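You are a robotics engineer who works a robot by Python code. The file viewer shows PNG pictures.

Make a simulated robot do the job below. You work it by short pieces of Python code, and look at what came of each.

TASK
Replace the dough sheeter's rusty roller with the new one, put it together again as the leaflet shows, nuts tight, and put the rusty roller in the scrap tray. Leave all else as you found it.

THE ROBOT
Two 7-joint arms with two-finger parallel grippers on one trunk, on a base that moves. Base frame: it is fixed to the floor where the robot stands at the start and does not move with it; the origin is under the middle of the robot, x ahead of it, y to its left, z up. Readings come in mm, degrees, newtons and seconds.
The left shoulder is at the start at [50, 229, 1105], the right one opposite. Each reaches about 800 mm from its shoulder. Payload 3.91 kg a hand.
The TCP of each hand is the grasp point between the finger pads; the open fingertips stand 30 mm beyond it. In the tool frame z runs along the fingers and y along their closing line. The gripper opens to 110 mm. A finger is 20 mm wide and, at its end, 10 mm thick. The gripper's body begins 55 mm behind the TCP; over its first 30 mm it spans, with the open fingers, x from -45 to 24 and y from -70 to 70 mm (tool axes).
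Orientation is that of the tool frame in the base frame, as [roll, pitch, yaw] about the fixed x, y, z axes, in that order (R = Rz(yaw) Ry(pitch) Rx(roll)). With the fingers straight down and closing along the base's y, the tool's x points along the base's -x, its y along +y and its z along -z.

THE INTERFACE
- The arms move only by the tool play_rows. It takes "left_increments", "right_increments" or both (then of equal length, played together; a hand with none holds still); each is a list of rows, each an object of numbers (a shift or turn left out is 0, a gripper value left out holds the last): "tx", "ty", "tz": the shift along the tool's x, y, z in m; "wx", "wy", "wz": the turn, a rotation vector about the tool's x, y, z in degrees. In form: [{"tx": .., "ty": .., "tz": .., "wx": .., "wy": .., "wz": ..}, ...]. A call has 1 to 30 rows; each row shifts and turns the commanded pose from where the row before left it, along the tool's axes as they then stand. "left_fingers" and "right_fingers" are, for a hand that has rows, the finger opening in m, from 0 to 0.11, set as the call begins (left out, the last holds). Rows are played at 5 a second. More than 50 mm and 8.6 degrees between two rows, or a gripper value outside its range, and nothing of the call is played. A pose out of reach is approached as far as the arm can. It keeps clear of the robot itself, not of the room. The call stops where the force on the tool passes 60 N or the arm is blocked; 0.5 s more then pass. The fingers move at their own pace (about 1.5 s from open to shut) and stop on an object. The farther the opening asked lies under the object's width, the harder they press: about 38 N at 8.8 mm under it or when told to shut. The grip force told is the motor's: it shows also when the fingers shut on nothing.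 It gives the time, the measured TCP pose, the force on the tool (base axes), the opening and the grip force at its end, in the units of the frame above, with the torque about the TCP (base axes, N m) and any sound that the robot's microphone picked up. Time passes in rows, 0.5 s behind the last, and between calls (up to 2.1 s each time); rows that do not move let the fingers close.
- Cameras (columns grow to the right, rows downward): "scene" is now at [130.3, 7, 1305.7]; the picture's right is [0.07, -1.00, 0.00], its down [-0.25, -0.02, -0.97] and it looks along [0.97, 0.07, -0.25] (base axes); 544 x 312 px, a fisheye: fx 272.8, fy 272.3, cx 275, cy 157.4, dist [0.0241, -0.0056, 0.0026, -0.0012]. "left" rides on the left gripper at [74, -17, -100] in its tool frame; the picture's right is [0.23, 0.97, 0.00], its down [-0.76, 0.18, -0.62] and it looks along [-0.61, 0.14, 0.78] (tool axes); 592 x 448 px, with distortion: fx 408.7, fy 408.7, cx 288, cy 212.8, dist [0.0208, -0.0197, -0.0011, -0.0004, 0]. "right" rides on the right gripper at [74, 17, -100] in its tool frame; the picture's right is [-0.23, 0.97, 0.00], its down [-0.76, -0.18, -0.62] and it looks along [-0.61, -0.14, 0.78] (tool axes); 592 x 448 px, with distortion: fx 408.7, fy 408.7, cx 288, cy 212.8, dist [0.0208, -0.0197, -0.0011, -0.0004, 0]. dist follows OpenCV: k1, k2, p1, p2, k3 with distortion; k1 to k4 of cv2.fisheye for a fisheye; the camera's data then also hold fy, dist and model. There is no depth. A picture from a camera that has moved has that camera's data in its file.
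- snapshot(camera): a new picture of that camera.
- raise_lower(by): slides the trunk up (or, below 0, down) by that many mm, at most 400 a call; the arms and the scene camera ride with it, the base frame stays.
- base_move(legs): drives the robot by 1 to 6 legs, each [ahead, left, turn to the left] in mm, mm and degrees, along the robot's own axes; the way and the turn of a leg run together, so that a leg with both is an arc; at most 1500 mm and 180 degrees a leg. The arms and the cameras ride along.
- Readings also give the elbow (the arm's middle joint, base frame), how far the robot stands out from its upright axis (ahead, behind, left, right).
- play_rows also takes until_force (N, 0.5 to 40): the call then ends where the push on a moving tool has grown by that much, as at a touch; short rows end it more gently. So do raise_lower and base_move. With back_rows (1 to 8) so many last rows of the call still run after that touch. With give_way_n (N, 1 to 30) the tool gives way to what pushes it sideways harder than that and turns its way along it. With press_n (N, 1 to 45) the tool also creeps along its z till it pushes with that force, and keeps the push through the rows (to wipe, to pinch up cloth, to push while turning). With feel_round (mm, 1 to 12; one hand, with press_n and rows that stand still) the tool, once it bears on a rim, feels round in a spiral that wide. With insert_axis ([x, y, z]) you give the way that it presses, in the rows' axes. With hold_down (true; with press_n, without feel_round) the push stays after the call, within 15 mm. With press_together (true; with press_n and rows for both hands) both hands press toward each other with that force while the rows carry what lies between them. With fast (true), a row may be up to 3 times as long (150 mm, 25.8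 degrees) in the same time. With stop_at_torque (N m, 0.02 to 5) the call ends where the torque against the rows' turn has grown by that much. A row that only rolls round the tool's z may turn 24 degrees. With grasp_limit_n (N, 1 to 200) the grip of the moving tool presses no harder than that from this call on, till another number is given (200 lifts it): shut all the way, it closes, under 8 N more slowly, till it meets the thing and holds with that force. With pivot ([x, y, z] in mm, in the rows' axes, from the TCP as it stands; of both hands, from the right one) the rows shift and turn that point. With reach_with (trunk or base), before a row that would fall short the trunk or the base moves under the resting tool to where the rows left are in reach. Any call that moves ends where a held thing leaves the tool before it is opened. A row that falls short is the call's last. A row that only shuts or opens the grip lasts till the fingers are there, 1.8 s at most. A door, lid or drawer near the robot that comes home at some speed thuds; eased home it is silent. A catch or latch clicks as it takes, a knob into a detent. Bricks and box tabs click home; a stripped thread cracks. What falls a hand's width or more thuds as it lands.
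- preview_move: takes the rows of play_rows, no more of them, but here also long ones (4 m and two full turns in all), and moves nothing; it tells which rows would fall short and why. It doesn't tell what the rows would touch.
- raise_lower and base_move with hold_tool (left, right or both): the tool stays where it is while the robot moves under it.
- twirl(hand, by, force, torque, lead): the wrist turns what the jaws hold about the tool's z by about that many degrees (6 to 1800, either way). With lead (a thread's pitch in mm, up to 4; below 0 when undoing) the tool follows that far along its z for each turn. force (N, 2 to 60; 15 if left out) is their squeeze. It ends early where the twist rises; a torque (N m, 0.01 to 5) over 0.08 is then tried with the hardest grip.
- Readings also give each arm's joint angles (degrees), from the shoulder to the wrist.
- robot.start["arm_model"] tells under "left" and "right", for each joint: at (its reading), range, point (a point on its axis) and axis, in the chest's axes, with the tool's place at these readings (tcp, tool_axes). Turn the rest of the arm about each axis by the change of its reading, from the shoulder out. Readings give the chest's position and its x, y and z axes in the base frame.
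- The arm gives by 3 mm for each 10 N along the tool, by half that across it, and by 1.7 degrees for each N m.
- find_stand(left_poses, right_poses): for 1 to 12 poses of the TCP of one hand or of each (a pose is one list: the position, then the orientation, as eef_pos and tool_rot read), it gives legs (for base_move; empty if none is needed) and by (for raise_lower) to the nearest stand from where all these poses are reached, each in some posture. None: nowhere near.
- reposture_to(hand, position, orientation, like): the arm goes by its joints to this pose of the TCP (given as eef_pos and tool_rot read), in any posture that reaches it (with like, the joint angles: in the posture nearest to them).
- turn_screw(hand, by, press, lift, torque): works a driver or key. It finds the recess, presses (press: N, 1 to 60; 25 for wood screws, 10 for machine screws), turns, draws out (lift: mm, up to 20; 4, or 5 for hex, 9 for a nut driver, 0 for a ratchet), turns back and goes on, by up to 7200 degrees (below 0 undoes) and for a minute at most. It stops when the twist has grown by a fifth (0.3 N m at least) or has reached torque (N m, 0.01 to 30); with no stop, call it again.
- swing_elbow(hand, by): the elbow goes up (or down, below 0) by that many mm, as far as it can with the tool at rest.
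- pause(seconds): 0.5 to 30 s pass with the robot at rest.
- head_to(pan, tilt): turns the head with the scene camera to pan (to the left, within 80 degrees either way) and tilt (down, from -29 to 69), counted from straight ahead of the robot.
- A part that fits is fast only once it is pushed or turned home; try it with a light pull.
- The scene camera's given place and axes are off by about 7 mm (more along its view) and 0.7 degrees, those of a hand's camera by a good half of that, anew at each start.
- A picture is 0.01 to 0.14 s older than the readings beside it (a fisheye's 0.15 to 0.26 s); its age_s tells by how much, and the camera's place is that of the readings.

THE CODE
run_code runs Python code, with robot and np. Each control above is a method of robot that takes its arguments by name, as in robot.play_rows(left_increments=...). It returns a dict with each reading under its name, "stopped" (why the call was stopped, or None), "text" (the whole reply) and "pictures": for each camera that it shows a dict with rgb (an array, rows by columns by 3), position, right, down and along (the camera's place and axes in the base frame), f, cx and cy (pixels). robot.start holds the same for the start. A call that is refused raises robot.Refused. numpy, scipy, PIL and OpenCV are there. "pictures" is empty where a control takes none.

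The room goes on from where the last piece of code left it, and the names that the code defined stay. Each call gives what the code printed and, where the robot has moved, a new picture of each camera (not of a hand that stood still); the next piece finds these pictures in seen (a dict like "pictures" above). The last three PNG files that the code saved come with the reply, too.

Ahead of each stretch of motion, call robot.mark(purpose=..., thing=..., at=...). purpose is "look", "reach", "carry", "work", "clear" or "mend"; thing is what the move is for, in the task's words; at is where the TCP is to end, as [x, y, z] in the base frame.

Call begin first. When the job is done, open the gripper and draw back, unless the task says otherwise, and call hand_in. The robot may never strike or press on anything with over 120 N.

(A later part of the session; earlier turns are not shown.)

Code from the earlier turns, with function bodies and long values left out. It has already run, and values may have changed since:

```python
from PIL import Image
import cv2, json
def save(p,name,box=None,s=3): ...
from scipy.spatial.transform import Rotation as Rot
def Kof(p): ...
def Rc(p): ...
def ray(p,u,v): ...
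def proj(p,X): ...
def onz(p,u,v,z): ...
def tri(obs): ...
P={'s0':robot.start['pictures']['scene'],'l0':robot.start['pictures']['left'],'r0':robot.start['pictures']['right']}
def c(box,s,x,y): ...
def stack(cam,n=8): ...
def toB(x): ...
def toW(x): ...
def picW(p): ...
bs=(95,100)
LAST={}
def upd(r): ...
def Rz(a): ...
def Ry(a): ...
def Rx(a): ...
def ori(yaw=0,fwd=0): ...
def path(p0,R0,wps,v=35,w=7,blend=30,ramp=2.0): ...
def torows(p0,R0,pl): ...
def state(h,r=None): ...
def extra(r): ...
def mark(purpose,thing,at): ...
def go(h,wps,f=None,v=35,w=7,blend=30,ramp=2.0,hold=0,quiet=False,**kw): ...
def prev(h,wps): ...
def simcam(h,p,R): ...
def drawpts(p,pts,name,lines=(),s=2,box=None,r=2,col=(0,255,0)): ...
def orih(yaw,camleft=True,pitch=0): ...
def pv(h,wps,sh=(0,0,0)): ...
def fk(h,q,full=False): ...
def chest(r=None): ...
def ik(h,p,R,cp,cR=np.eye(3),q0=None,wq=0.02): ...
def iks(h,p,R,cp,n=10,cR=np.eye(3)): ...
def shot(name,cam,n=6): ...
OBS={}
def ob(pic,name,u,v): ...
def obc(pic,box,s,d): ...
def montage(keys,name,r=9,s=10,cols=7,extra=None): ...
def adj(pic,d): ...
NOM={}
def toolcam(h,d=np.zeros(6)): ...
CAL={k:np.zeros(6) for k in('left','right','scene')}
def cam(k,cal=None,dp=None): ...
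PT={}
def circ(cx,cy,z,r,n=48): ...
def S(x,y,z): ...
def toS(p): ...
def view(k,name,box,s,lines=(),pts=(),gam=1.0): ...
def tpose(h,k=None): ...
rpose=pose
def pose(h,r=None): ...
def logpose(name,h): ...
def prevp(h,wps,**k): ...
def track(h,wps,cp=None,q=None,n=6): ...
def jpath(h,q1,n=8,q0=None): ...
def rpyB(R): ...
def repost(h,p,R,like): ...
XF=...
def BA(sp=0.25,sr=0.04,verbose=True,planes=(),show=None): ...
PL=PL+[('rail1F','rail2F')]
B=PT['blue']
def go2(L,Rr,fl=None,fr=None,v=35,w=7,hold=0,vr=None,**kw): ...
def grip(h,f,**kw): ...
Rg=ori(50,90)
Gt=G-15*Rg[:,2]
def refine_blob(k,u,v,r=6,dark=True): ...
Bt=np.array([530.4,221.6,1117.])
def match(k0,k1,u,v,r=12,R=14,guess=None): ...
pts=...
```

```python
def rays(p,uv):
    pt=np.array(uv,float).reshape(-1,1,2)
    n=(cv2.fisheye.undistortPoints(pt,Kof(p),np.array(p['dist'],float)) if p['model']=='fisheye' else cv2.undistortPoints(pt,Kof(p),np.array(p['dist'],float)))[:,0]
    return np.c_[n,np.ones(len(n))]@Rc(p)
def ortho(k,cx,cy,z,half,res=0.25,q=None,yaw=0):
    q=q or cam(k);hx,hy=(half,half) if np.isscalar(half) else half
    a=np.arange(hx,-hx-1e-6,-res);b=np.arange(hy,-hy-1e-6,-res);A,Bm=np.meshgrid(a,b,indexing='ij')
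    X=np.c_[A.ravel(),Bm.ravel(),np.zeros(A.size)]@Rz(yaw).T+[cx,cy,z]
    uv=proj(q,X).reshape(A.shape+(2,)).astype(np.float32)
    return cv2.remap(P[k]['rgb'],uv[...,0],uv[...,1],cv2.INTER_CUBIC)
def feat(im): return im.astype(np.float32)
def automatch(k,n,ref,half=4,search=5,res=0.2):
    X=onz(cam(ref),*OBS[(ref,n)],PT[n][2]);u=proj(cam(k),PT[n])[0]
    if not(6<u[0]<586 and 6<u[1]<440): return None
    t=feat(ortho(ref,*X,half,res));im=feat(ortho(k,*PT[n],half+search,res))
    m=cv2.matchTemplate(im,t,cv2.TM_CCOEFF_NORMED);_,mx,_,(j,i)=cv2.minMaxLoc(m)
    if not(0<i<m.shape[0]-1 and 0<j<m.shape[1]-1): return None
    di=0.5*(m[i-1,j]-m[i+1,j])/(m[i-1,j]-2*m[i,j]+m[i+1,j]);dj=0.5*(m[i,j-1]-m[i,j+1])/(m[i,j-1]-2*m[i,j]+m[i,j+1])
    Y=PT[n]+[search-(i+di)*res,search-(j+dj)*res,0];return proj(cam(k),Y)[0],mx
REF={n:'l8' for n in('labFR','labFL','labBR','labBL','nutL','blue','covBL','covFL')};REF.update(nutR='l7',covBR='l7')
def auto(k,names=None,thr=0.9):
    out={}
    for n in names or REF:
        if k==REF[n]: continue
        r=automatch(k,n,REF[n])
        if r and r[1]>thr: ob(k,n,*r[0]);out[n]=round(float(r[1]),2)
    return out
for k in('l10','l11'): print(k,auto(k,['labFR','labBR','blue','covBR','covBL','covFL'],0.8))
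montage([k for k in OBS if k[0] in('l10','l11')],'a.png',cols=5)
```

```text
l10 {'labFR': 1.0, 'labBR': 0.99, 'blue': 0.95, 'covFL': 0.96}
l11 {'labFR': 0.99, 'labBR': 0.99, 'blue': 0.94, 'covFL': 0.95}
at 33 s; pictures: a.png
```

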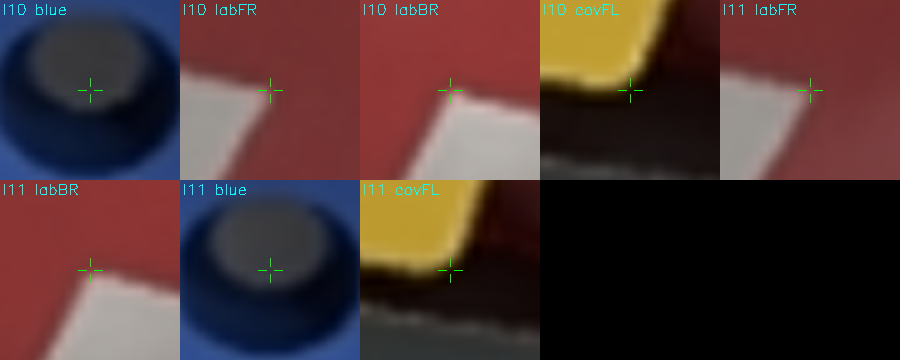

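```python
def fuse(h,p,r):
    R1=Rot.from_matrix(Rc(p).T).as_matrix()@NOM[h][1].T;p1=p['position']-R1@NOM[h][0]
    p2,R2=rpose(h,r)
    return (p1+p2)/2,Rot.from_matrix([R1,R2]).mean().as_matrix(),p1,p2
def setcam(p,h,t,R):
    p['position']=t+R@NOM[h][0];p['right'],p['down'],p['along']=(R@NOM[h][1]).T
def tpose(h,k=None):
    r=upd(robot.snapshot(camera=h));return fuse(h,picW(r['pictures'][h]),r)[:2]
def shot(name,cam,n=6):
    ps=[]
    for i in range(n):
        r=upd(robot.snapshot(camera=cam));ps.append(r['pictures'][cam])
    p=dict(ps[-1]);p['rgb']=np.mean([q['rgb'].astype(float) for q in ps],0).round().astype(np.uint8)
    p=picW(p);p['cam']=cam;P[name]=p
    if cam!='scene':
        t,R,p1,p2=fuse(cam,p,r);setcam(p,cam,t,R);p['pose']=(t,R);p['raw']=(p1,p2);p['q']=list(r[cam+'_joint angles']);p['chest']=chest()
    return p
def truepose(k):
    h=P[k]['cam'];q=cam(k);M=Rc(q).T;tc=toolcam(h,CAL[h]);R=M@Rc(tc);return q['position']-R@tc['position'],R
for k,rd in(('l7',[439.3,134.7,1250.1]),('l8',[529.8,214.7,1213.9]),('l10',[531.6,220,1116]),('l11',[529.7,220.5,1115.5]),('l3',[395,135,1308.1])):
    p=P[k];R1=Rc(p).T@NOM['left'][1].T;p1=p['position']-R1@NOM['left'][0];p['position']=p['position']+(np.array(rd)-p1)/2;p['raw']=(p1,np.array(rd))
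XF[0]=('r9',(P['l8']['raw'][0]+P['l8']['raw'][1])/2,XF[0][2],XF[0][3])
del OBS[('l7','matBL')]
BA(sp=0.75,sr=0.1,planes=PL)
for k in('l7','l8','l10','l11'): print(k,truepose(k)[0],P[k]['raw'])
```

```text
cost 23.41162071883946 finger [ 9.72 55.47 29.82]
left [-1.15  0.18 -3.35  0.03 -0.08  0.  ] [0.44 0.53 0.85 0.13 0.14 0.09]
right [ 2.55 -0.53 -0.78  0.31  0.16 -0.28] [0.58 0.53 0.86 0.14 0.19 0.09]
scene [ 0.  0.  0. -0. -0.  0.] [5.  5.  7.  0.5 0.5 0.5]
l10 rms 0.08 max 0.18 [-0.04  0.29  0.09 -0.02  0.02 -0.02]
l11 rms 0.15 max 0.31 [ 0.25  0.38 -0.7  -0.02 -0.01  0.  ]
l3 rms 0.18 max 0.63 [ 0.25 -0.18  0.16  0.01 -0.    0.07]
l7 rms 0.52 max 2.36 [ 0.44 -0.09 -0.1   0.03  0.06 -0.1 ]
l8 rms 0.13 max 0.24 [-0.07 -0.3  -0.11  0.   -0.02  0.03]
r3 rms 0.08 max 0.14 [-0.02  0.05  0.08 -0.   -0.01 -0.  ]
r9 rms 0.08 max 0.11 [ 0.24 -0.25 -0.23  0.05  0.02  0.02]
fleft rms 0.18 max 0.29 
fright rms 0.18 max 0.30 
xr9 rms 0.38 max 0.70 
blue [ 530.2  220.5 1100. ] [0.4 0.4 0.6]
covBL [ 563.   311.2 1066.4] [0.6 0.7 0.8]
covBR [ 567.8  186.2 1066.4] [0.7 0.5 0.8]
covFL [ 491.9  307.9 1066.5] [0.5 0.6 0.8]
covFR [ 496.9  182.8 1066.4] [0.5 0.4 0.8]
labBL [ 458.9  299.5 1042. ] [0.5 0.6 0.8]
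labBR [ 463.2  189.7 1042.1] [0.4 0.4 0.8]
labFL [ 436.7  298.7 1041.9] [0.5 0.6 0.8]
labFR [ 441.2  188.9 1042. ] [0.5 0.4 0.8]
matBL [778.5  54.8 860.4] [5.9 1.1 6.9]
nutL [ 481.3  340.3 1060.6] [0.5 0.8 1. ]
nutR [ 488.6  150.9 1060.6] [0.6 0.5 1.1]
rail1F [618.8   4.  874.5] [3.1 1.1 5.2]
rail2F [ 618.9 -156.6  874.5] [3.2 2.4 5.2]
l7 [ 438.7  135.8 1249.6] (array([ 438.8,  135.8, 1249.1]), array([ 439.3,  134.7, 1250.1]))
l8 [ 530.3  215.3 1213.3] (array([ 530.4,  216.5, 1213. ]), array([ 529.8,  214.7, 1213.9]))
l10 [ 531.3  222.1 1116.6] (array([ 531.2,  223.5, 1117. ]), array([ 531.6,  220. , 1116. ]))
l11 [ 529.6  220.6 1116. ] (array([ 529.9,  220.9, 1114.9]), array([ 529.7,  220.5, 1115.5]))
at 33 s; pictures: none, as the robot has not moved
```

```python
mark('work','blue nut',Bt+[0,0,3])
r=upd(robot.twirl(hand='left',by=-720,force=20,torque=1.5,lead=-1.5))
print(state('left'));print(state('right'));print(r['stopped'],extra(r))
shot('l12','left');shot('r12','right')
view('r12','a.png',(50,60,210,200),6,gam=0.7)
```

```text
Traceback (most recent call last):
  File "code23", line 3, in pose
    def pose(h,r=None): return tpose(h)
                               ~~~~~^^^
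  File "code35", line 9, in tpose
    r=upd(robot.snapshot(camera=h));return fuse(h,picW(r['pictures'][h]),r)[:2]
                                           ~~~~^^^^^^^^^^^^^^^^^^^^^^^^^^^^
  File "code35", line 4, in fuse
    p2,R2=rpose(h,r)
          ~~~~~^^^^^
  File "code8", line 11, in pose
    return toW(r[h+'_eef_pos']), RW.T@Rot.from_euler('xyz',r[h+'_tool_rot'],degrees=True).as_matrix()
               ~^^^^^^^^^^^^^^
KeyError: 'left_eef_pos'
at 82 s; pictures: scene, left
```

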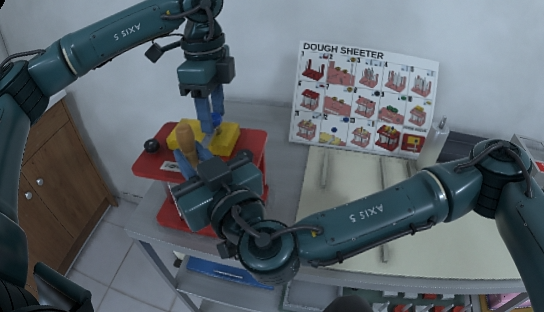

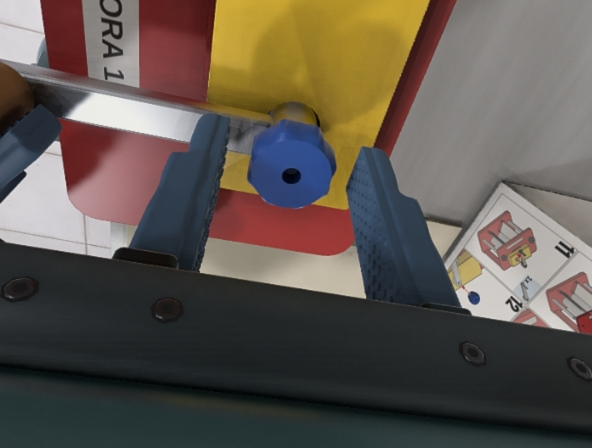

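```python
print(r['text'])
def tpose(h,k=None):
    s=robot.snapshot(camera=h);return fuse(h,picW(s['pictures'][h]),LAST)[:2]
def shot(name,cam,n=6):
    ps=[robot.snapshot(camera=cam)['pictures'][cam] for i in range(n)]
    p=dict(ps[-1]);p['rgb']=np.mean([q['rgb'].astype(float) for q in ps],0).round().astype(np.uint8)
    p=picW(p);p['cam']=cam;P[name]=p
    if cam!='scene':
        t,R,p1,p2=fuse(cam,p,LAST);setcam(p,cam,t,R);p['pose']=(t,R);p['raw']=(p1,p2);p['q']=list(LAST[cam+'_joint angles']);p['chest']=chest()
    return p
print(state('left'));print(state('right'))
shot('l12','left');shot('r12','right')
B=PT['blue']
view('r12','a.png',(50,60,210,200),7,gam=0.7,lines=[circ(B[0],B[1],1083,12),circ(B[0],B[1],1100,14)])
print(auto('l12',['labFR','labBR','covFR','covBR'] if 0 else ['labFR','labBR','covBR']))
view('l12','b.png',(200,70,400,230),6,gam=0.8,lines=[circ(B[0],B[1],1103,14),circ(B[0],B[1],1103,3.3)])
```

```text
clock: 82.3
left_eef_pos: [727.1, -46.0, 1118.4]
left_tool_rot: [-179.7, -0.4, 119.5]
left_wrist_force: [0.2, 0.3, 0.0]
left_mean force: [0.04, -0.01, 0.02]
left_ft_torque: [0.0, 0.0, 0.01]
left_opening: 47.4
left_grip_force: 0.0
left_joint angles: [100.6, 44.6, -87.4, 93.6, -81.8, 99.9, 141.4]
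left_elbow: [449.9, 48.1, 1257.2]
right_eef_pos: [633.3, -114.0, 1101.9]
right_tool_rot: [3.4, 89.5, 81.4]
right_wrist_force: [0.0, 0.0, 0.3]
right_mean force: [-0.05, 0.12, -0.09]
right_ft_torque: [-0.01, 0.0, 0.01]
right_opening: 20.9
right_grip_force: 34.0
right_joint angles: [82.0, 1.0, -106.0, 113.7, -19.7, -65.7, 102.7]
right_elbow: [816.0, -490.2, 1164.8]
trunk travel left (down, up): [-432.0, 71.0]
robot x, y, heading: [400.8, -468.6, 27.8]
stands out: [542.0, 295.0, 496.0, 295.0]
chest position: [400.9, -467.1, 1212.1]
chest axes: [[0.8838, 0.4679, 0.0], [-0.4679, 0.8838, 0.0], [0.0, 0.0001, 1.0]]
head pan, tilt: [12.1, 41.9]
fingers rolled: -720.0
strokes: 5
left p=[ 530.9  219.7 1118.7] rpy=[ -0.3   0.3 -88.6] F=[0.3 0.2 0. ] T=[0.   0.   0.01] open=47.4 grip=0.0 J=[100.6  44.6 -87.4  93.6 -81.8  99.9 141.4] t=82.3
right p=[ 416.2  204.2 1101.9] rpy=[ 179.8  -89.5 -129.8] F=[0.  0.  0.3] T=[-0.01  0.    0.01] open=20.9 grip=34.0 J=[  82.     1.  -106.   113.7  -19.7  -65.7  102.7] t=82.3
{}
at 82 s; pictures: a.png, b.png
```

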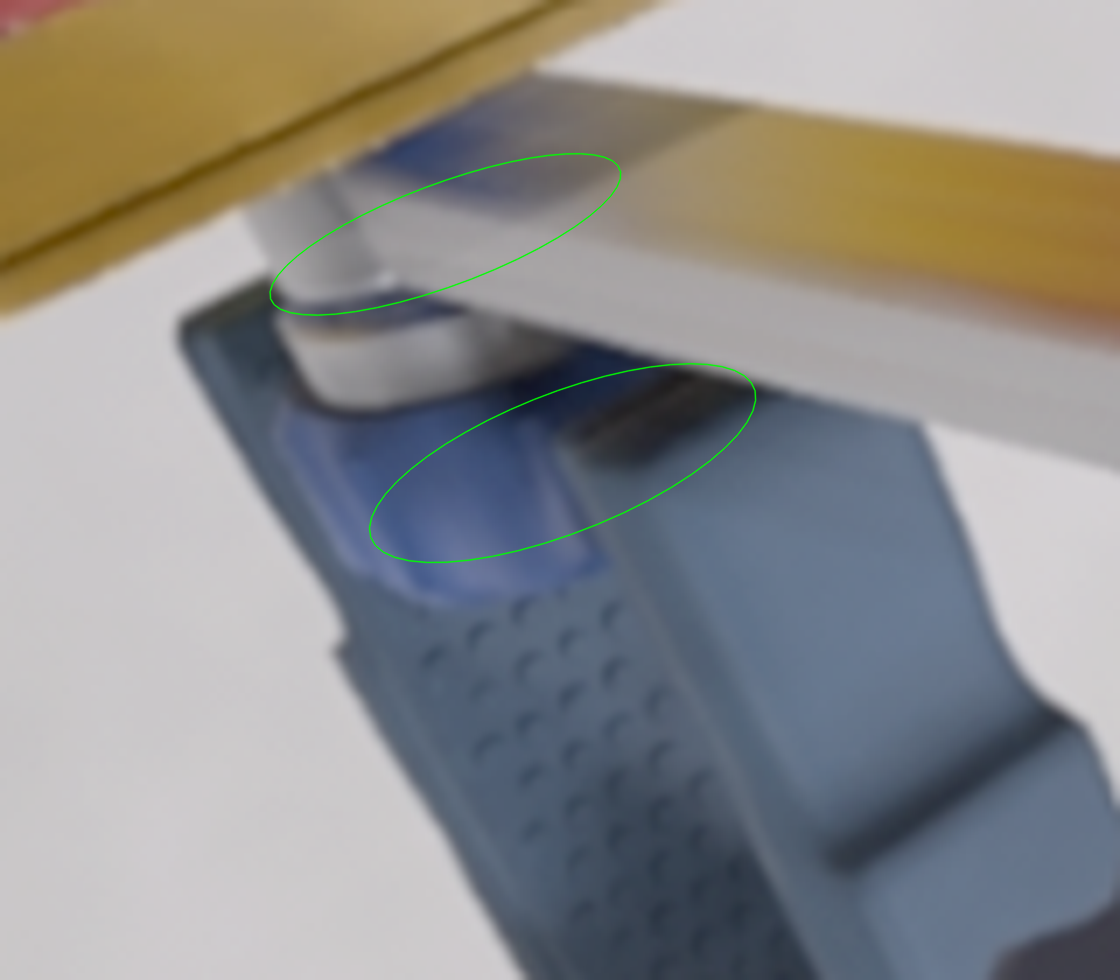

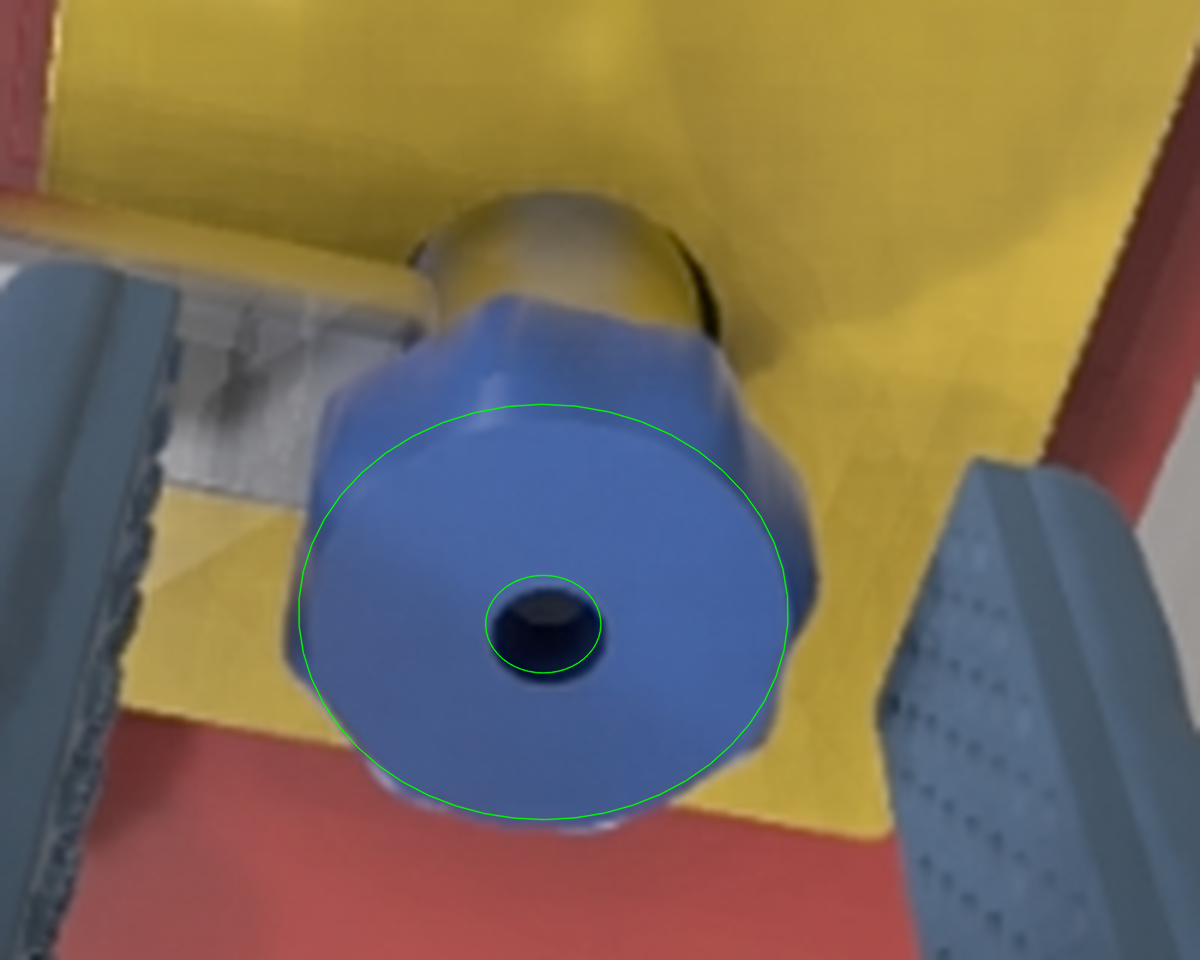

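```python
mark('work','blue nut',Bt+[0,0,12])
r=upd(robot.twirl(hand='left',by=-1800,force=15,lead=-1.5))
print(state('left'));print(state('right'));print(r['stopped'],extra(r))
shot('l13','left');shot('r13','right')
view('r13','a.png',(50,60,210,200),7,gam=0.7,lines=[circ(B[0],B[1],1083,12),circ(B[0],B[1],1110.5,14)])
```

```text
left p=[ 531.9  220.4 1127.2] rpy=[ -0.5  -0.3 -78.9] F=[ 0.7  0.2 -0.2] T=[ 0.03 -0.01  0.01] open=30.1 grip=14.7 J=[ 95.7  44.  -78.9  92.6 -84.5 104.8 151.1] t=138.8
right p=[ 416.2  204.2 1101.8] rpy=[ 175.8  -89.6 -126. ] F=[ 0.  -0.4  0.5] T=[ 0.01 -0.02  0.  ] open=20.9 grip=34.3 J=[  82.2    1.  -105.8  113.8  -19.4  -65.7  102.5] t=138.8
it has come off its thread and is still held fingers rolled: -730.0 | strokes: 5 | stopped: it has come off its thread and is still held
at 139 s; pictures: scene, right, left, a.png
```

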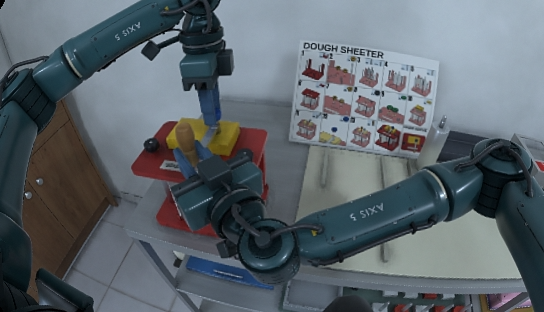

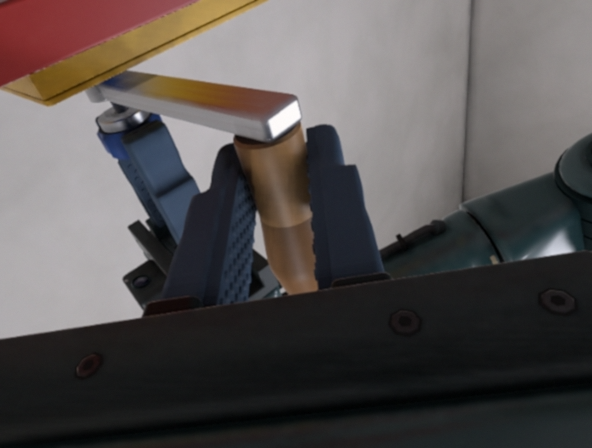

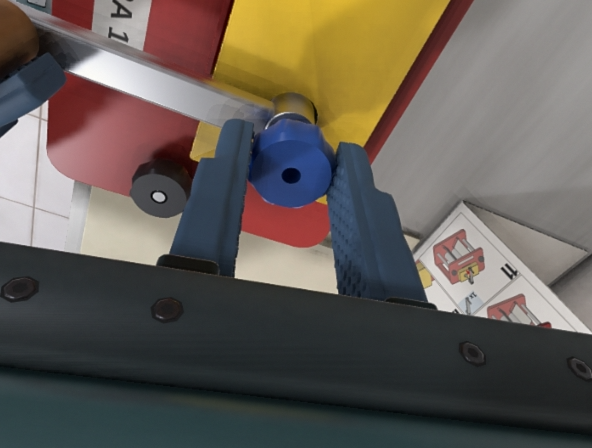

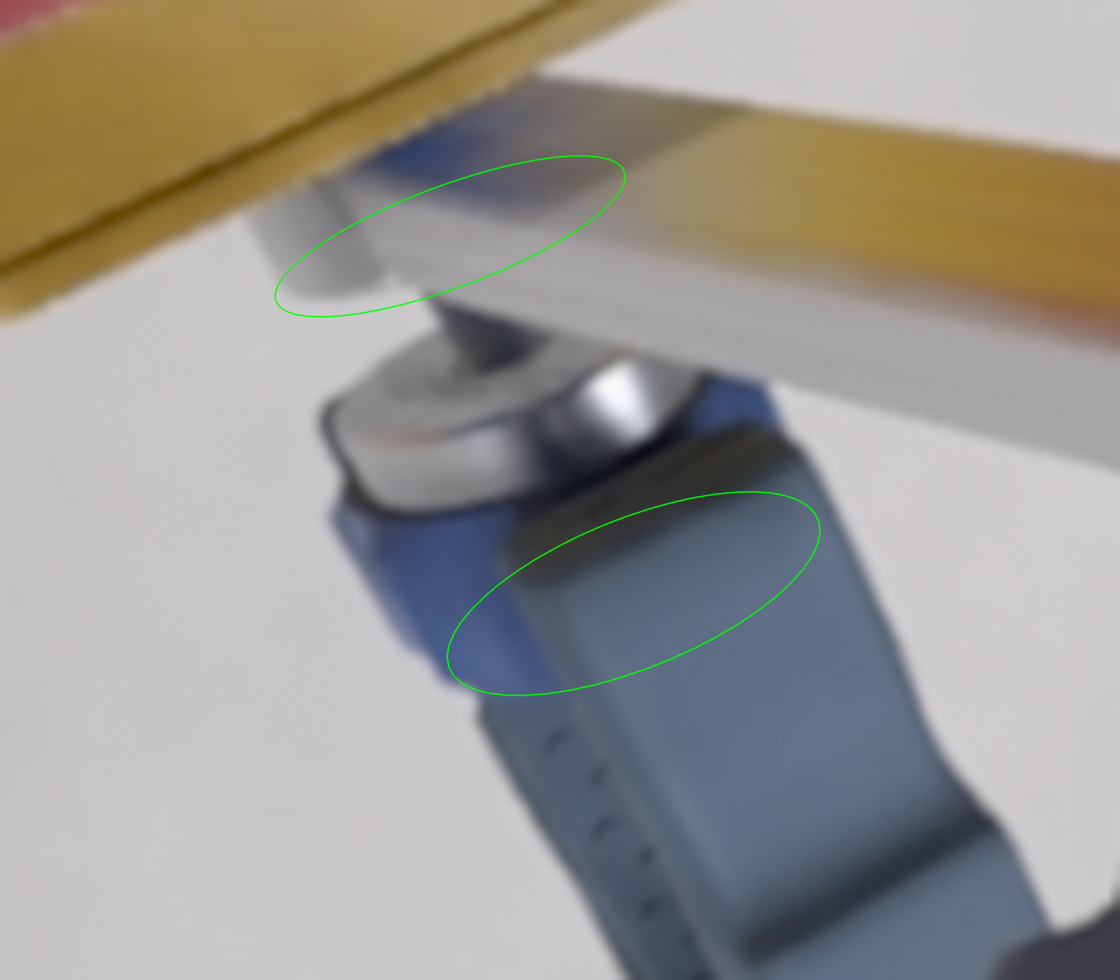

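```python
def orthov(k,name,cx,cy,z,half,res,grid=50,marks=(),yaw=0):
    im=ortho(k,cx,cy,z,half,res,yaw=yaw).copy();hx,hy=(half,half) if np.isscalar(half) else half
    if grid:
        for x in np.arange(np.ceil((cx-hx)/grid)*grid,cx+hx,grid):
            i=int(round((cx+hx-x)/res));cv2.line(im,(0,i),(im.shape[1],i),(0,160,255),1);cv2.putText(im,str(int(x)),(2,i-2),0,0.5,(0,60,255),1)
        for y in np.arange(np.ceil((cy-hy)/grid)*grid,cy+hy,grid):
            j=int(round((cy+hy-y)/res));cv2.line(im,(j,0),(j,im.shape[0]),(0,160,255),1);cv2.putText(im,str(int(y)),(j+2,14),0,0.5,(0,60,255),1)
    for L in marks:
        L=np.array(L);cv2.polylines(im,[np.round(np.c_[(cy+hy-L[:,1])/res,(cx+hx-L[:,0])/res]*16).astype(np.int32)],False,(0,255,0),1,cv2.LINE_AA,4)
    if name: Image.fromarray(im).save(name)
    return im
orthov('r3','a.png',600,-160,862,(220,330),0.5,marks=[circ(95,229,0,585,200)])
print(tri([(cam('r3'),*c((60,0),3,706,224)),(cam('r6'),463,268),(cam('s3'),*c(bs,3.6,883,505))]))
view('r3','b.png',(270,55,325,120),12,gam=0.9)
view('s8','c.png',(365,230,410,275),14)
```

```text
(array([ 431.9, -148.9,  880.7]), [3.7721467766640067, 5.949098874956137, 6.361249022829149])
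at 139 s; pictures: a.png, b.png, c.png
```

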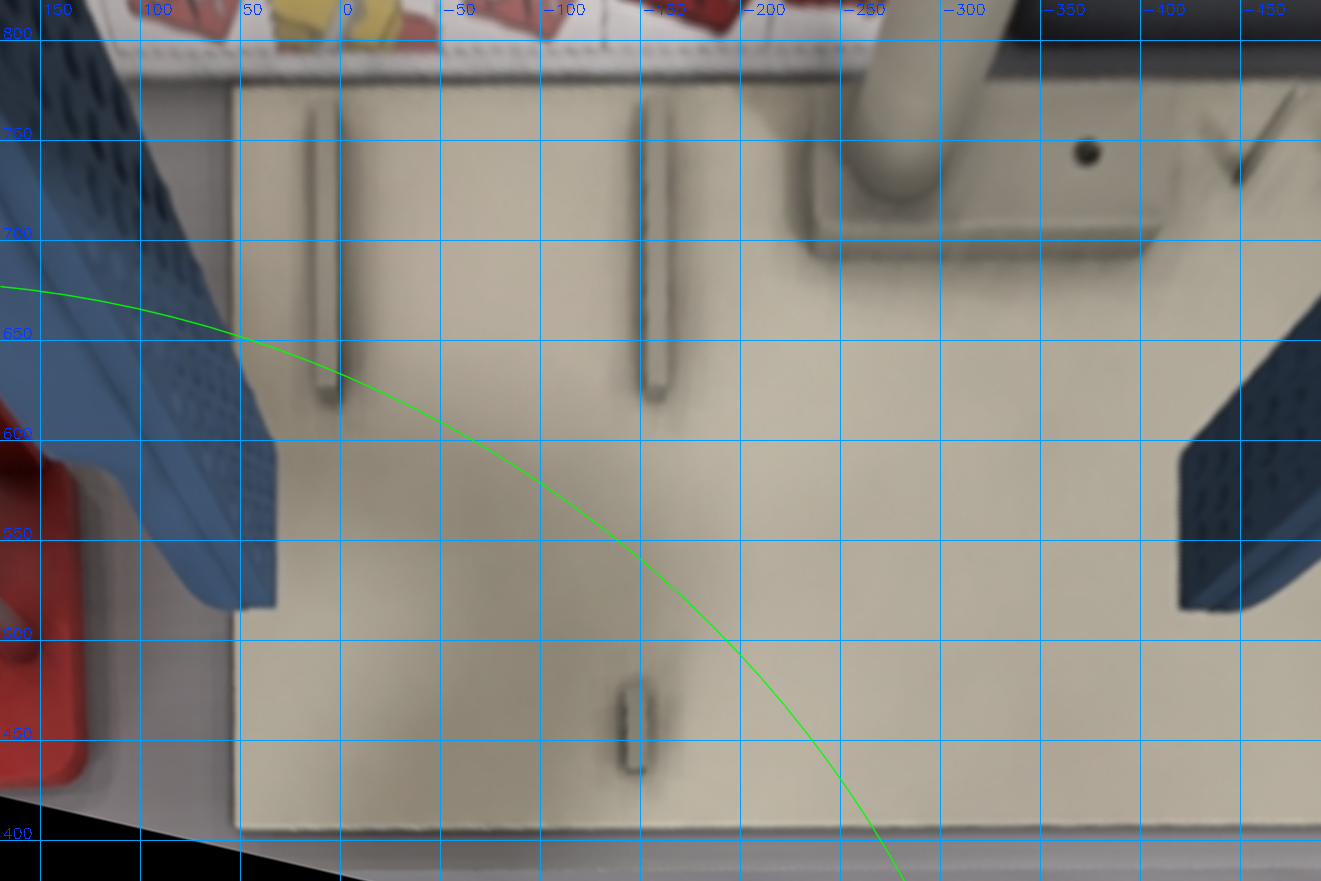

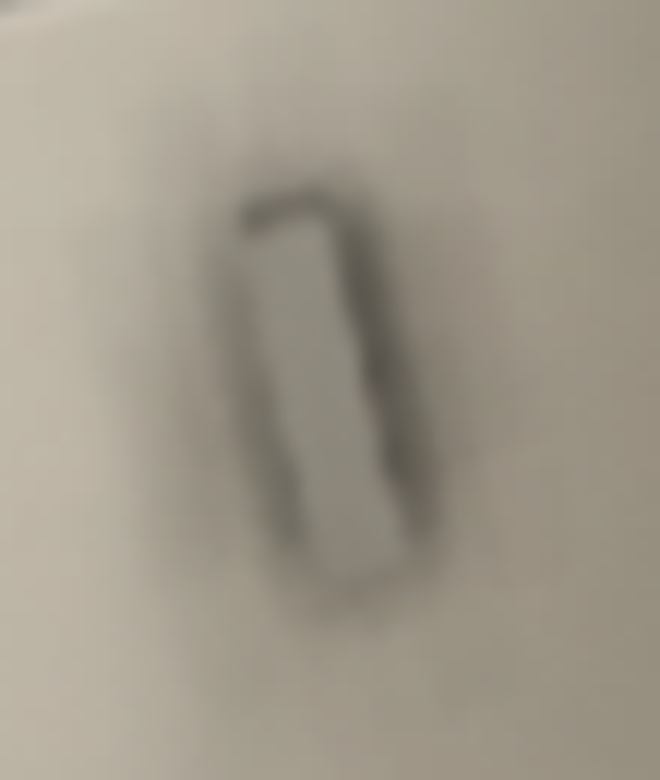

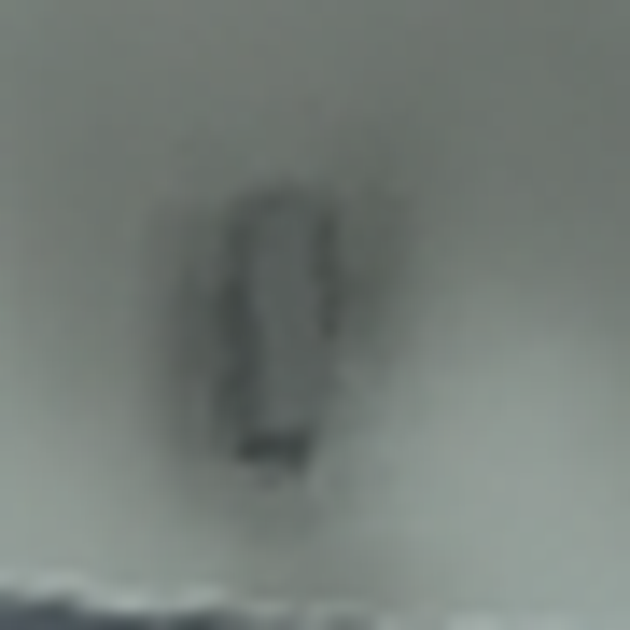

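```python
def path(p0,R0,wps,v=35,w=7,blend=30,ramp=2.0,_p=path): return _p(p0,R0,wps,v,w,blend,ramp)
pr,Rr=pose('right')
WR=[(pr-55*Rg[:,2]+[0,0,0],Rg),((470,-80,1090),ori(45,90)),((480,-430,1090),ori(5,90))]
prevp('right',WR,v=40);track('right',WR,n=3)
pl,Rl=pose('left')
NB=np.array([530,-135,895.])
WL=[(pl+[0,0,35],Rl),((535,60,1160),ori(200)),((530,-120,1020),ori(110)),(NB+[0,0,14],ori(100))]
prevp('left',WL,v=35,w=8);track('left',WL,n=4)
```

```text
19 every row is in reach
0 [ 394.3  177.3 1101.8] [  82.1    4.3 -107.   121.5  -20.1  -70.3  101.3] err 0.0 elbow [ 401.6 -232.6 1161.8]
3 [ 410.1   82.7 1097.9] [  84.2   22.9 -111.6  133.6  -26.7  -66.4  104.4] err 0.0 elbow [ 385.2 -332.2 1173.1]
6 [ 446.2  -15.5 1093.1] [  86.8   45.7 -116.   137.1  -37.3  -51.2  112.2] err 0.0 elbow [ 323.2 -437.9 1188.6]
9 [ 471.  -115.9 1090. ] [  87.3   66.7 -117.   136.7  -49.3  -37.8  121.9] err 0.0 elbow [ 233.3 -506.  1194.4]
12 [ 474.  -220.6 1090. ] [  87.2   85.1 -117.5  137.5  -56.3  -33.5  127.8] err 0.0 elbow [ 138.4 -535.8 1198.8]
15 [ 477.  -325.3 1090. ] [  88.1   98.8 -116.8  133.2  -62.7  -29.2  136.3] err 0.0 elbow [  64.6 -537.5 1202.1]
18 [ 480. -430. 1090.] [  89.7  106.3 -115.5  125.1  -65.6  -26.4  143.3] err 0.0 elbow [  24.8 -531.  1201.9]
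28 every row is in reach
0 [ 531.9  218.8 1157.6] [102.6  42.7 -83.1  90.  -79.8 105.3 150.4] err 0.0 elbow [ 329.6  425.3 1265.2]
4 [ 533.   165.9 1161.4] [107.6  35.5 -89.7  88.2 -75.4 100.9 127.8] err 0.0 elbow [ 346.3  393.2 1290.3]
8 [ 534.   111.2 1160.7] [106.9  27.3 -88.8  85.  -75.4 100.1 105.1] err 0.0 elbow [ 366.9  354.2 1293.5]
12 [ 534.8   56.5 1156.1] [105.4  18.8 -87.4  80.3 -76.7  99.7  81.3] err 0.0 elbow [ 383.6  310.4 1290.9]
16 [ 533.4    1.2 1114.2] [100.9  10.6 -88.2  76.7 -80.4  96.1  57.3] err 0.0 elbow [ 397.5  267.  1269. ]
20 [ 531.8  -54.2 1071.2] [ 96.5   1.4 -89.8  69.7 -84.   92.6  31.4] err 0.0 elbow [ 403.1  217.1 1245.6]
24 [ 530.3 -109.4 1028.1] [ 92.2  -9.2 -91.9  58.4 -87.   89.2   2.8] err 0.0 elbow [ 397.4  160.3 1221.2]
28 [ 530. -135.  909.] [ 79.2 -17.  -97.2  45.2 -94.6  79.9 -16.7] err 0.1 elbow [ 379.7  119.8 1153.3]
at 139 s; pictures: scene
```

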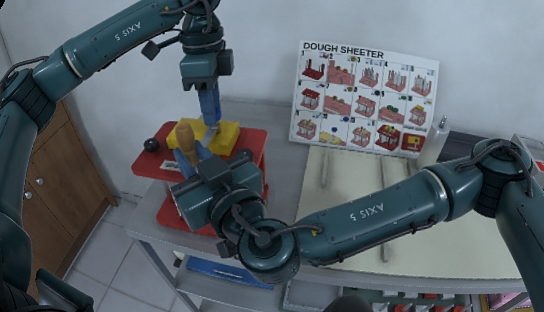

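```python
cp=chest()[0]
for x in(600,560,520,480,450):
    s=''
    for y in(20,-30,-80,-130,-170,-200):
        q,e,el,wr=ik('left',(x,y,897),ori(90),cp,q0=[82,-8,-95,55,-94,80,-10],wq=0.02)
        s+='| e%.0f J2 %3.0f J4 %3.0f z%4.0f '%(e,q[1],q[3],el[2])
    print(x,s)
for p in[(453,-198,900),(453,-150,900),(575,-70,897),(530,-135,895)]:
    prev('left',[((535,60,1160),ori(200)),((p[0],p[1],1020),ori(110)),(p,ori(90))])
```

```text
600 | e0 J2   5 J4  54 z1152 | e0 J2  -5 J4  44 z1149 | e0 J2 -19 J4  24 z1145 | e18 J2 -23 J4  23 z1143 | e37 J2 -23 J4  28 z1141 | e53 J2 -23 J4  31 z1139 
560 | e0 J2  10 J4  69 z1155 | e0 J2   1 J4  61 z1152 | e0 J2  -9 J4  49 z1147 | e0 J2 -23 J4  29 z1143 | e20 J2 -23 J4  33 z1137 | e37 J2 -23 J4  35 z1136 
520 | e0 J2  14 J4  81 z1158 | e0 J2   5 J4  73 z1154 | e0 J2  -4 J4  63 z1150 | e0 J2 -15 J4  50 z1141 | e5 J2 -23 J4  38 z1133 | e22 J2 -23 J4  41 z1131 
480 | e0 J2  16 J4  91 z1159 | e0 J2   8 J4  84 z1155 | e0 J2  -1 J4  75 z1151 | e0 J2 -11 J4  63 z1142 | e0 J2 -20 J4  51 z1135 | e11 J2 -23 J4  47 z1125 
450 | e0 J2  18 J4  98 z1159 | e0 J2   9 J4  91 z1155 | e0 J2  -0 J4  82 z1151 | e0 J2  -9 J4  71 z1144 | e0 J2 -18 J4  60 z1132 | e4 J2 -23 J4  52 z1119 
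left hand would fall short: row 2, 3 (row 2: the arm would meet the other arm; short by 103.0 mm and 31.0 degrees; no clear posture reaches the last pose from here; it does with the base 0.0 mm ahead and -100.0 to the left; it does with the tool turned by [-26.0, -14.0, 0.0] degrees about the base axes; with reach_with the robot looks for a place from which the rows are in reach)
left hand would fall short: row 2, 3 (row 2: the arm would meet the other arm; short by 75.0 mm and 26.0 degrees; the last pose is in reach with the trunk moved by 50.0 mm; with reach_with the robot looks for a place from which the rows are in reach)
left hand would fall short: row 3 (row 3: the arm would meet the other arm; short by 29.0 mm and 5.0 degrees; another posture of the arm reaches the last pose; with reach_with the robot looks for a place from which the rows are in reach)
left hand would fall short: row 3 (row 3: the arm would meet the other arm; short by 10.0 mm and 2.0 degrees; another posture of the arm reaches the last pose; with reach_with the robot looks for a place from which the rows are in reach)
at 139 s; pictures: scene
```

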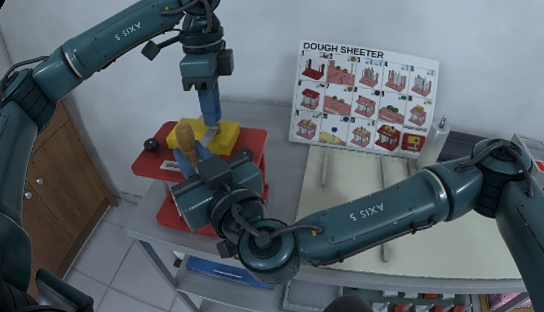

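```python
pr,Rr=pose('right');pl,Rl=pose('left')
WR=[(pr-55*Rg[:,2],Rg),((470,-80,1110),ori(45,90)),((480,-360,1130),ori(15,90))]
ok=prevp('right',WR,v=40)
mark('clear','crank grip',(480,-360,1130))
r=grip('right',50)
if ok:
    r=go2([pl+[0,0,42]],WR,v=8,vr=40)
```

```text
17 every row is in reach
right p=[ 416.1  204.2 1101.8] rpy=[ 177.   -89.6 -127.1] F=[-0.2 -0.1 -0.3] T=[-0.01  0.02  0.03] open=49.7 grip=0.1 J=[  82.2    1.  -105.8  113.8  -19.4  -65.7  102.5] t=139.6 | stop: None | right joints allow a turn about the tool's z of: [140.0, -110.0]
left p=[ 532.5  219.5 1169. ] rpy=[ -0.5  -0.3 -78.9] F=[-0.7 -0.5 -0.7] T=[0.   0.01 0.01] open=30.0 grip=36.6 J=[108.   42.7 -88.9  89.1 -76.1 103.4 149.5] t=143.4
right p=[ 479.9 -358.8 1128.6] rpy=[ 136.   -89.9 -121.3] F=[-0.2  0.8 -1.2] T=[ 0.02 -0.01  0.03] open=49.7 grip=0.1 J=[  93.1  104.9 -111.3  132.5  -54.8  -19.1  133.3] t=143.4 | stop: None | left joints allow a turn about the tool's z of: [320.0, -20.0] | right joints allow a turn about the tool's z of: [150.0, -320.0]
at 143 s; pictures: scene, right, left
```

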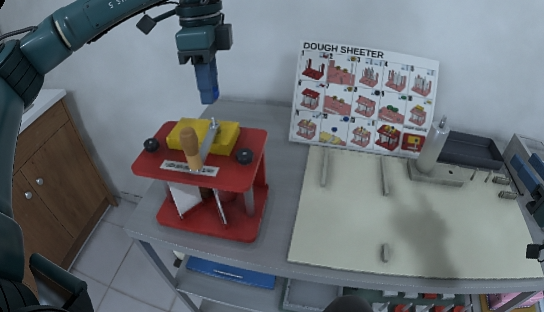

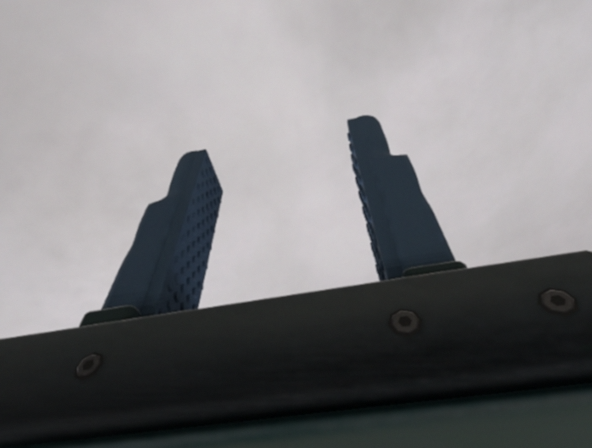

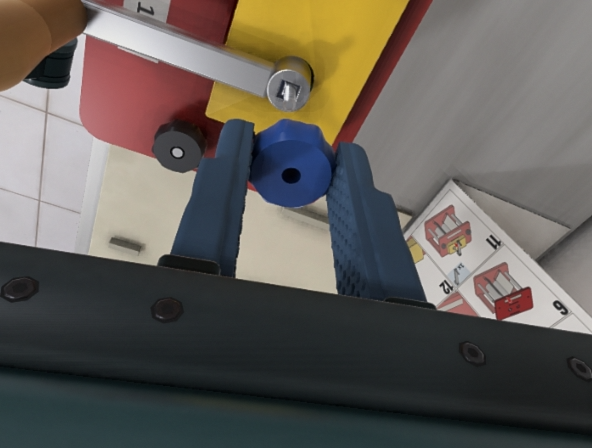

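```python
shot('l14','left');print(auto('l14',['nutR','covBR'],0.85))
NB=np.array([530,-250,895.])
mark('carry','blue nut',NB)
r=upd(robot.base_move(legs=[[0,-150,0]]));print(r['stopped'],chest()[0],r['robot x, y, heading'])
shot('l15','left')
WL=[((532,-110,1120),ori(190)),((530,-245,985),ori(115)),(NB+[0,0,16],ori(100))]
if prevp('left',WL,v=35,w=8):
    r=go('left',WL,v=35,w=8)
    print('elbow',toW(r['left_elbow']))
    shot('l16','left')
```

```text
{'nutR': 0.96}
None [  45.  -147.  1210.2] [469.9, -599.2, 28.0]
25 every row is in reach
left p=[ 530.  -250.8  909.9] rpy=[-0.2 -0.3 99.8] F=[ 0.2  0.7 -0.5] T=[ 0.01  0.02 -0.02] open=30.0 grip=37.0 J=[ 79.8  -9.5 -97.1  55.1 -95.5  80.1 -14.1] t=150.8 | stop: None | left joints allow a turn about the tool's z of: [150.0, -190.0]
elbow [ 393.8    8.3 1154. ]
at 151 s; pictures: scene, right, left
```

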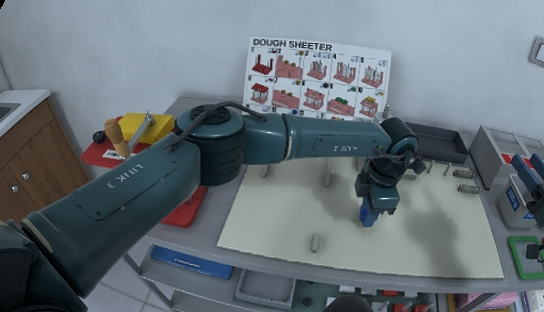

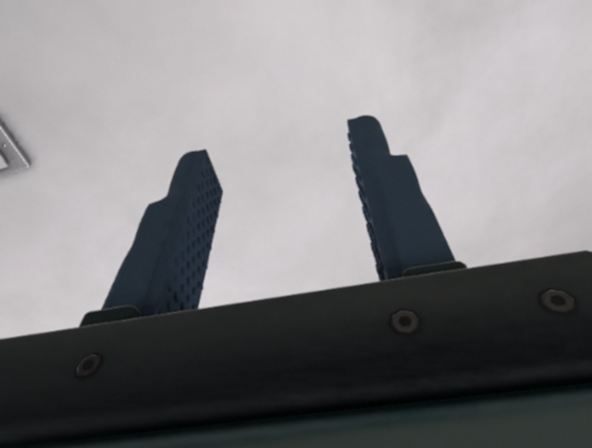

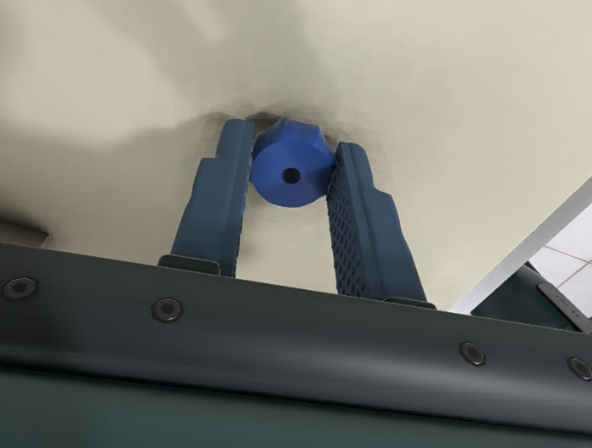

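```python
def push(h,d,step=2.5,f=3,quiet=False,**kw):
    p0,R0=pose(h);d=np.array(d,float);n=max(1,int(np.ceil(np.linalg.norm(d)/step)));t=R0.T@d/n/1000
    rows=[dict(tx=float(t[0]),ty=float(t[1]),tz=float(t[2]))]*n
    if f: kw['until_force']=f
    for i in range(0,n,30):
        r=upd(robot.play_rows(**{h+'_increments':rows[i:i+30]},**kw))
        if r['stopped']: break
    if not quiet: print(state(h),'| stop:',r['stopped'],'|',extra(r))
    return r
r=push('left',[0,0,-24],step=2.5,f=2.5)
```

```text
left p=[ 530.9 -249.8  903.3] rpy=[-0.1 -0.3 99.9] F=[-1.1 -0.3  0.7] T=[0.02 0.01 0.01] open=30.0 grip=36.4 J=[ 79.1  -9.5 -97.5  54.8 -95.8  79.5 -14.1] t=152.3 | stop: stopped in row 5 (left hand): the force on the tool changed by as much as was asked; the commanded pose now lies on the row's line, as far along as the tool got | left joints allow a turn about the tool's z of: [150.0, -190.0] | stopped in row 5 (left hand): the force on the tool changed by as much as was asked; the commanded pose now lies on the row's line, as far along as the tool got
at 152 s; pictures: scene, right, left
```

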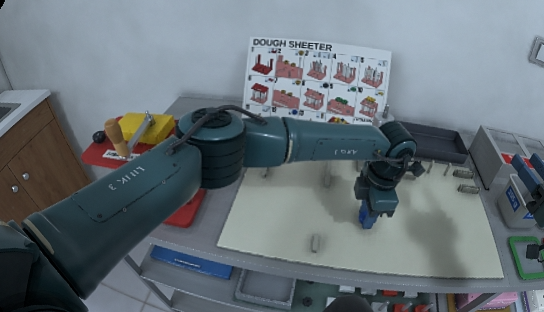

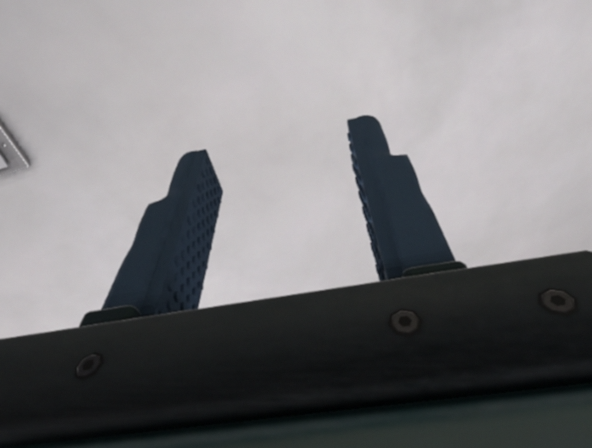

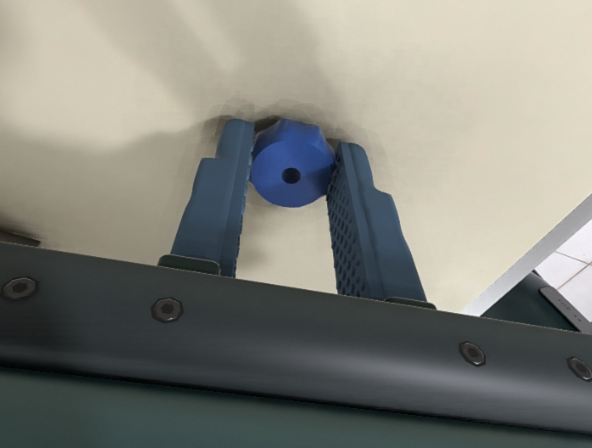

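```python
shot('l17','left')
view('l17','a.png',(440,170,592,330),6)
view('l15','b.png',(0,0,592,300),2.4)
for z in(860,865,870,875):
    print(z,onz(cam('l17'),530,253,z),onz(cam('r3'),*c((60,0),3,600,180),z),onz(cam('r6'),300,214,z))
```

```text
860 [ 397.7 -237.4  860. ] [ 410.4 -186.2  860. ] [ 403.4 -317.1  860. ]
865 [ 403.3 -240.3  865. ] [ 408.9 -185.5  865. ] [ 401.5 -317.1  865. ]
870 [ 408.9 -243.2  870. ] [ 407.4 -184.8  870. ] [ 399.6 -317.2  870. ]
875 [ 414.6 -246.1  875. ] [ 405.9 -184.2  875. ] [ 397.7 -317.3  875. ]
at 152 s; pictures: a.png, b.png
```

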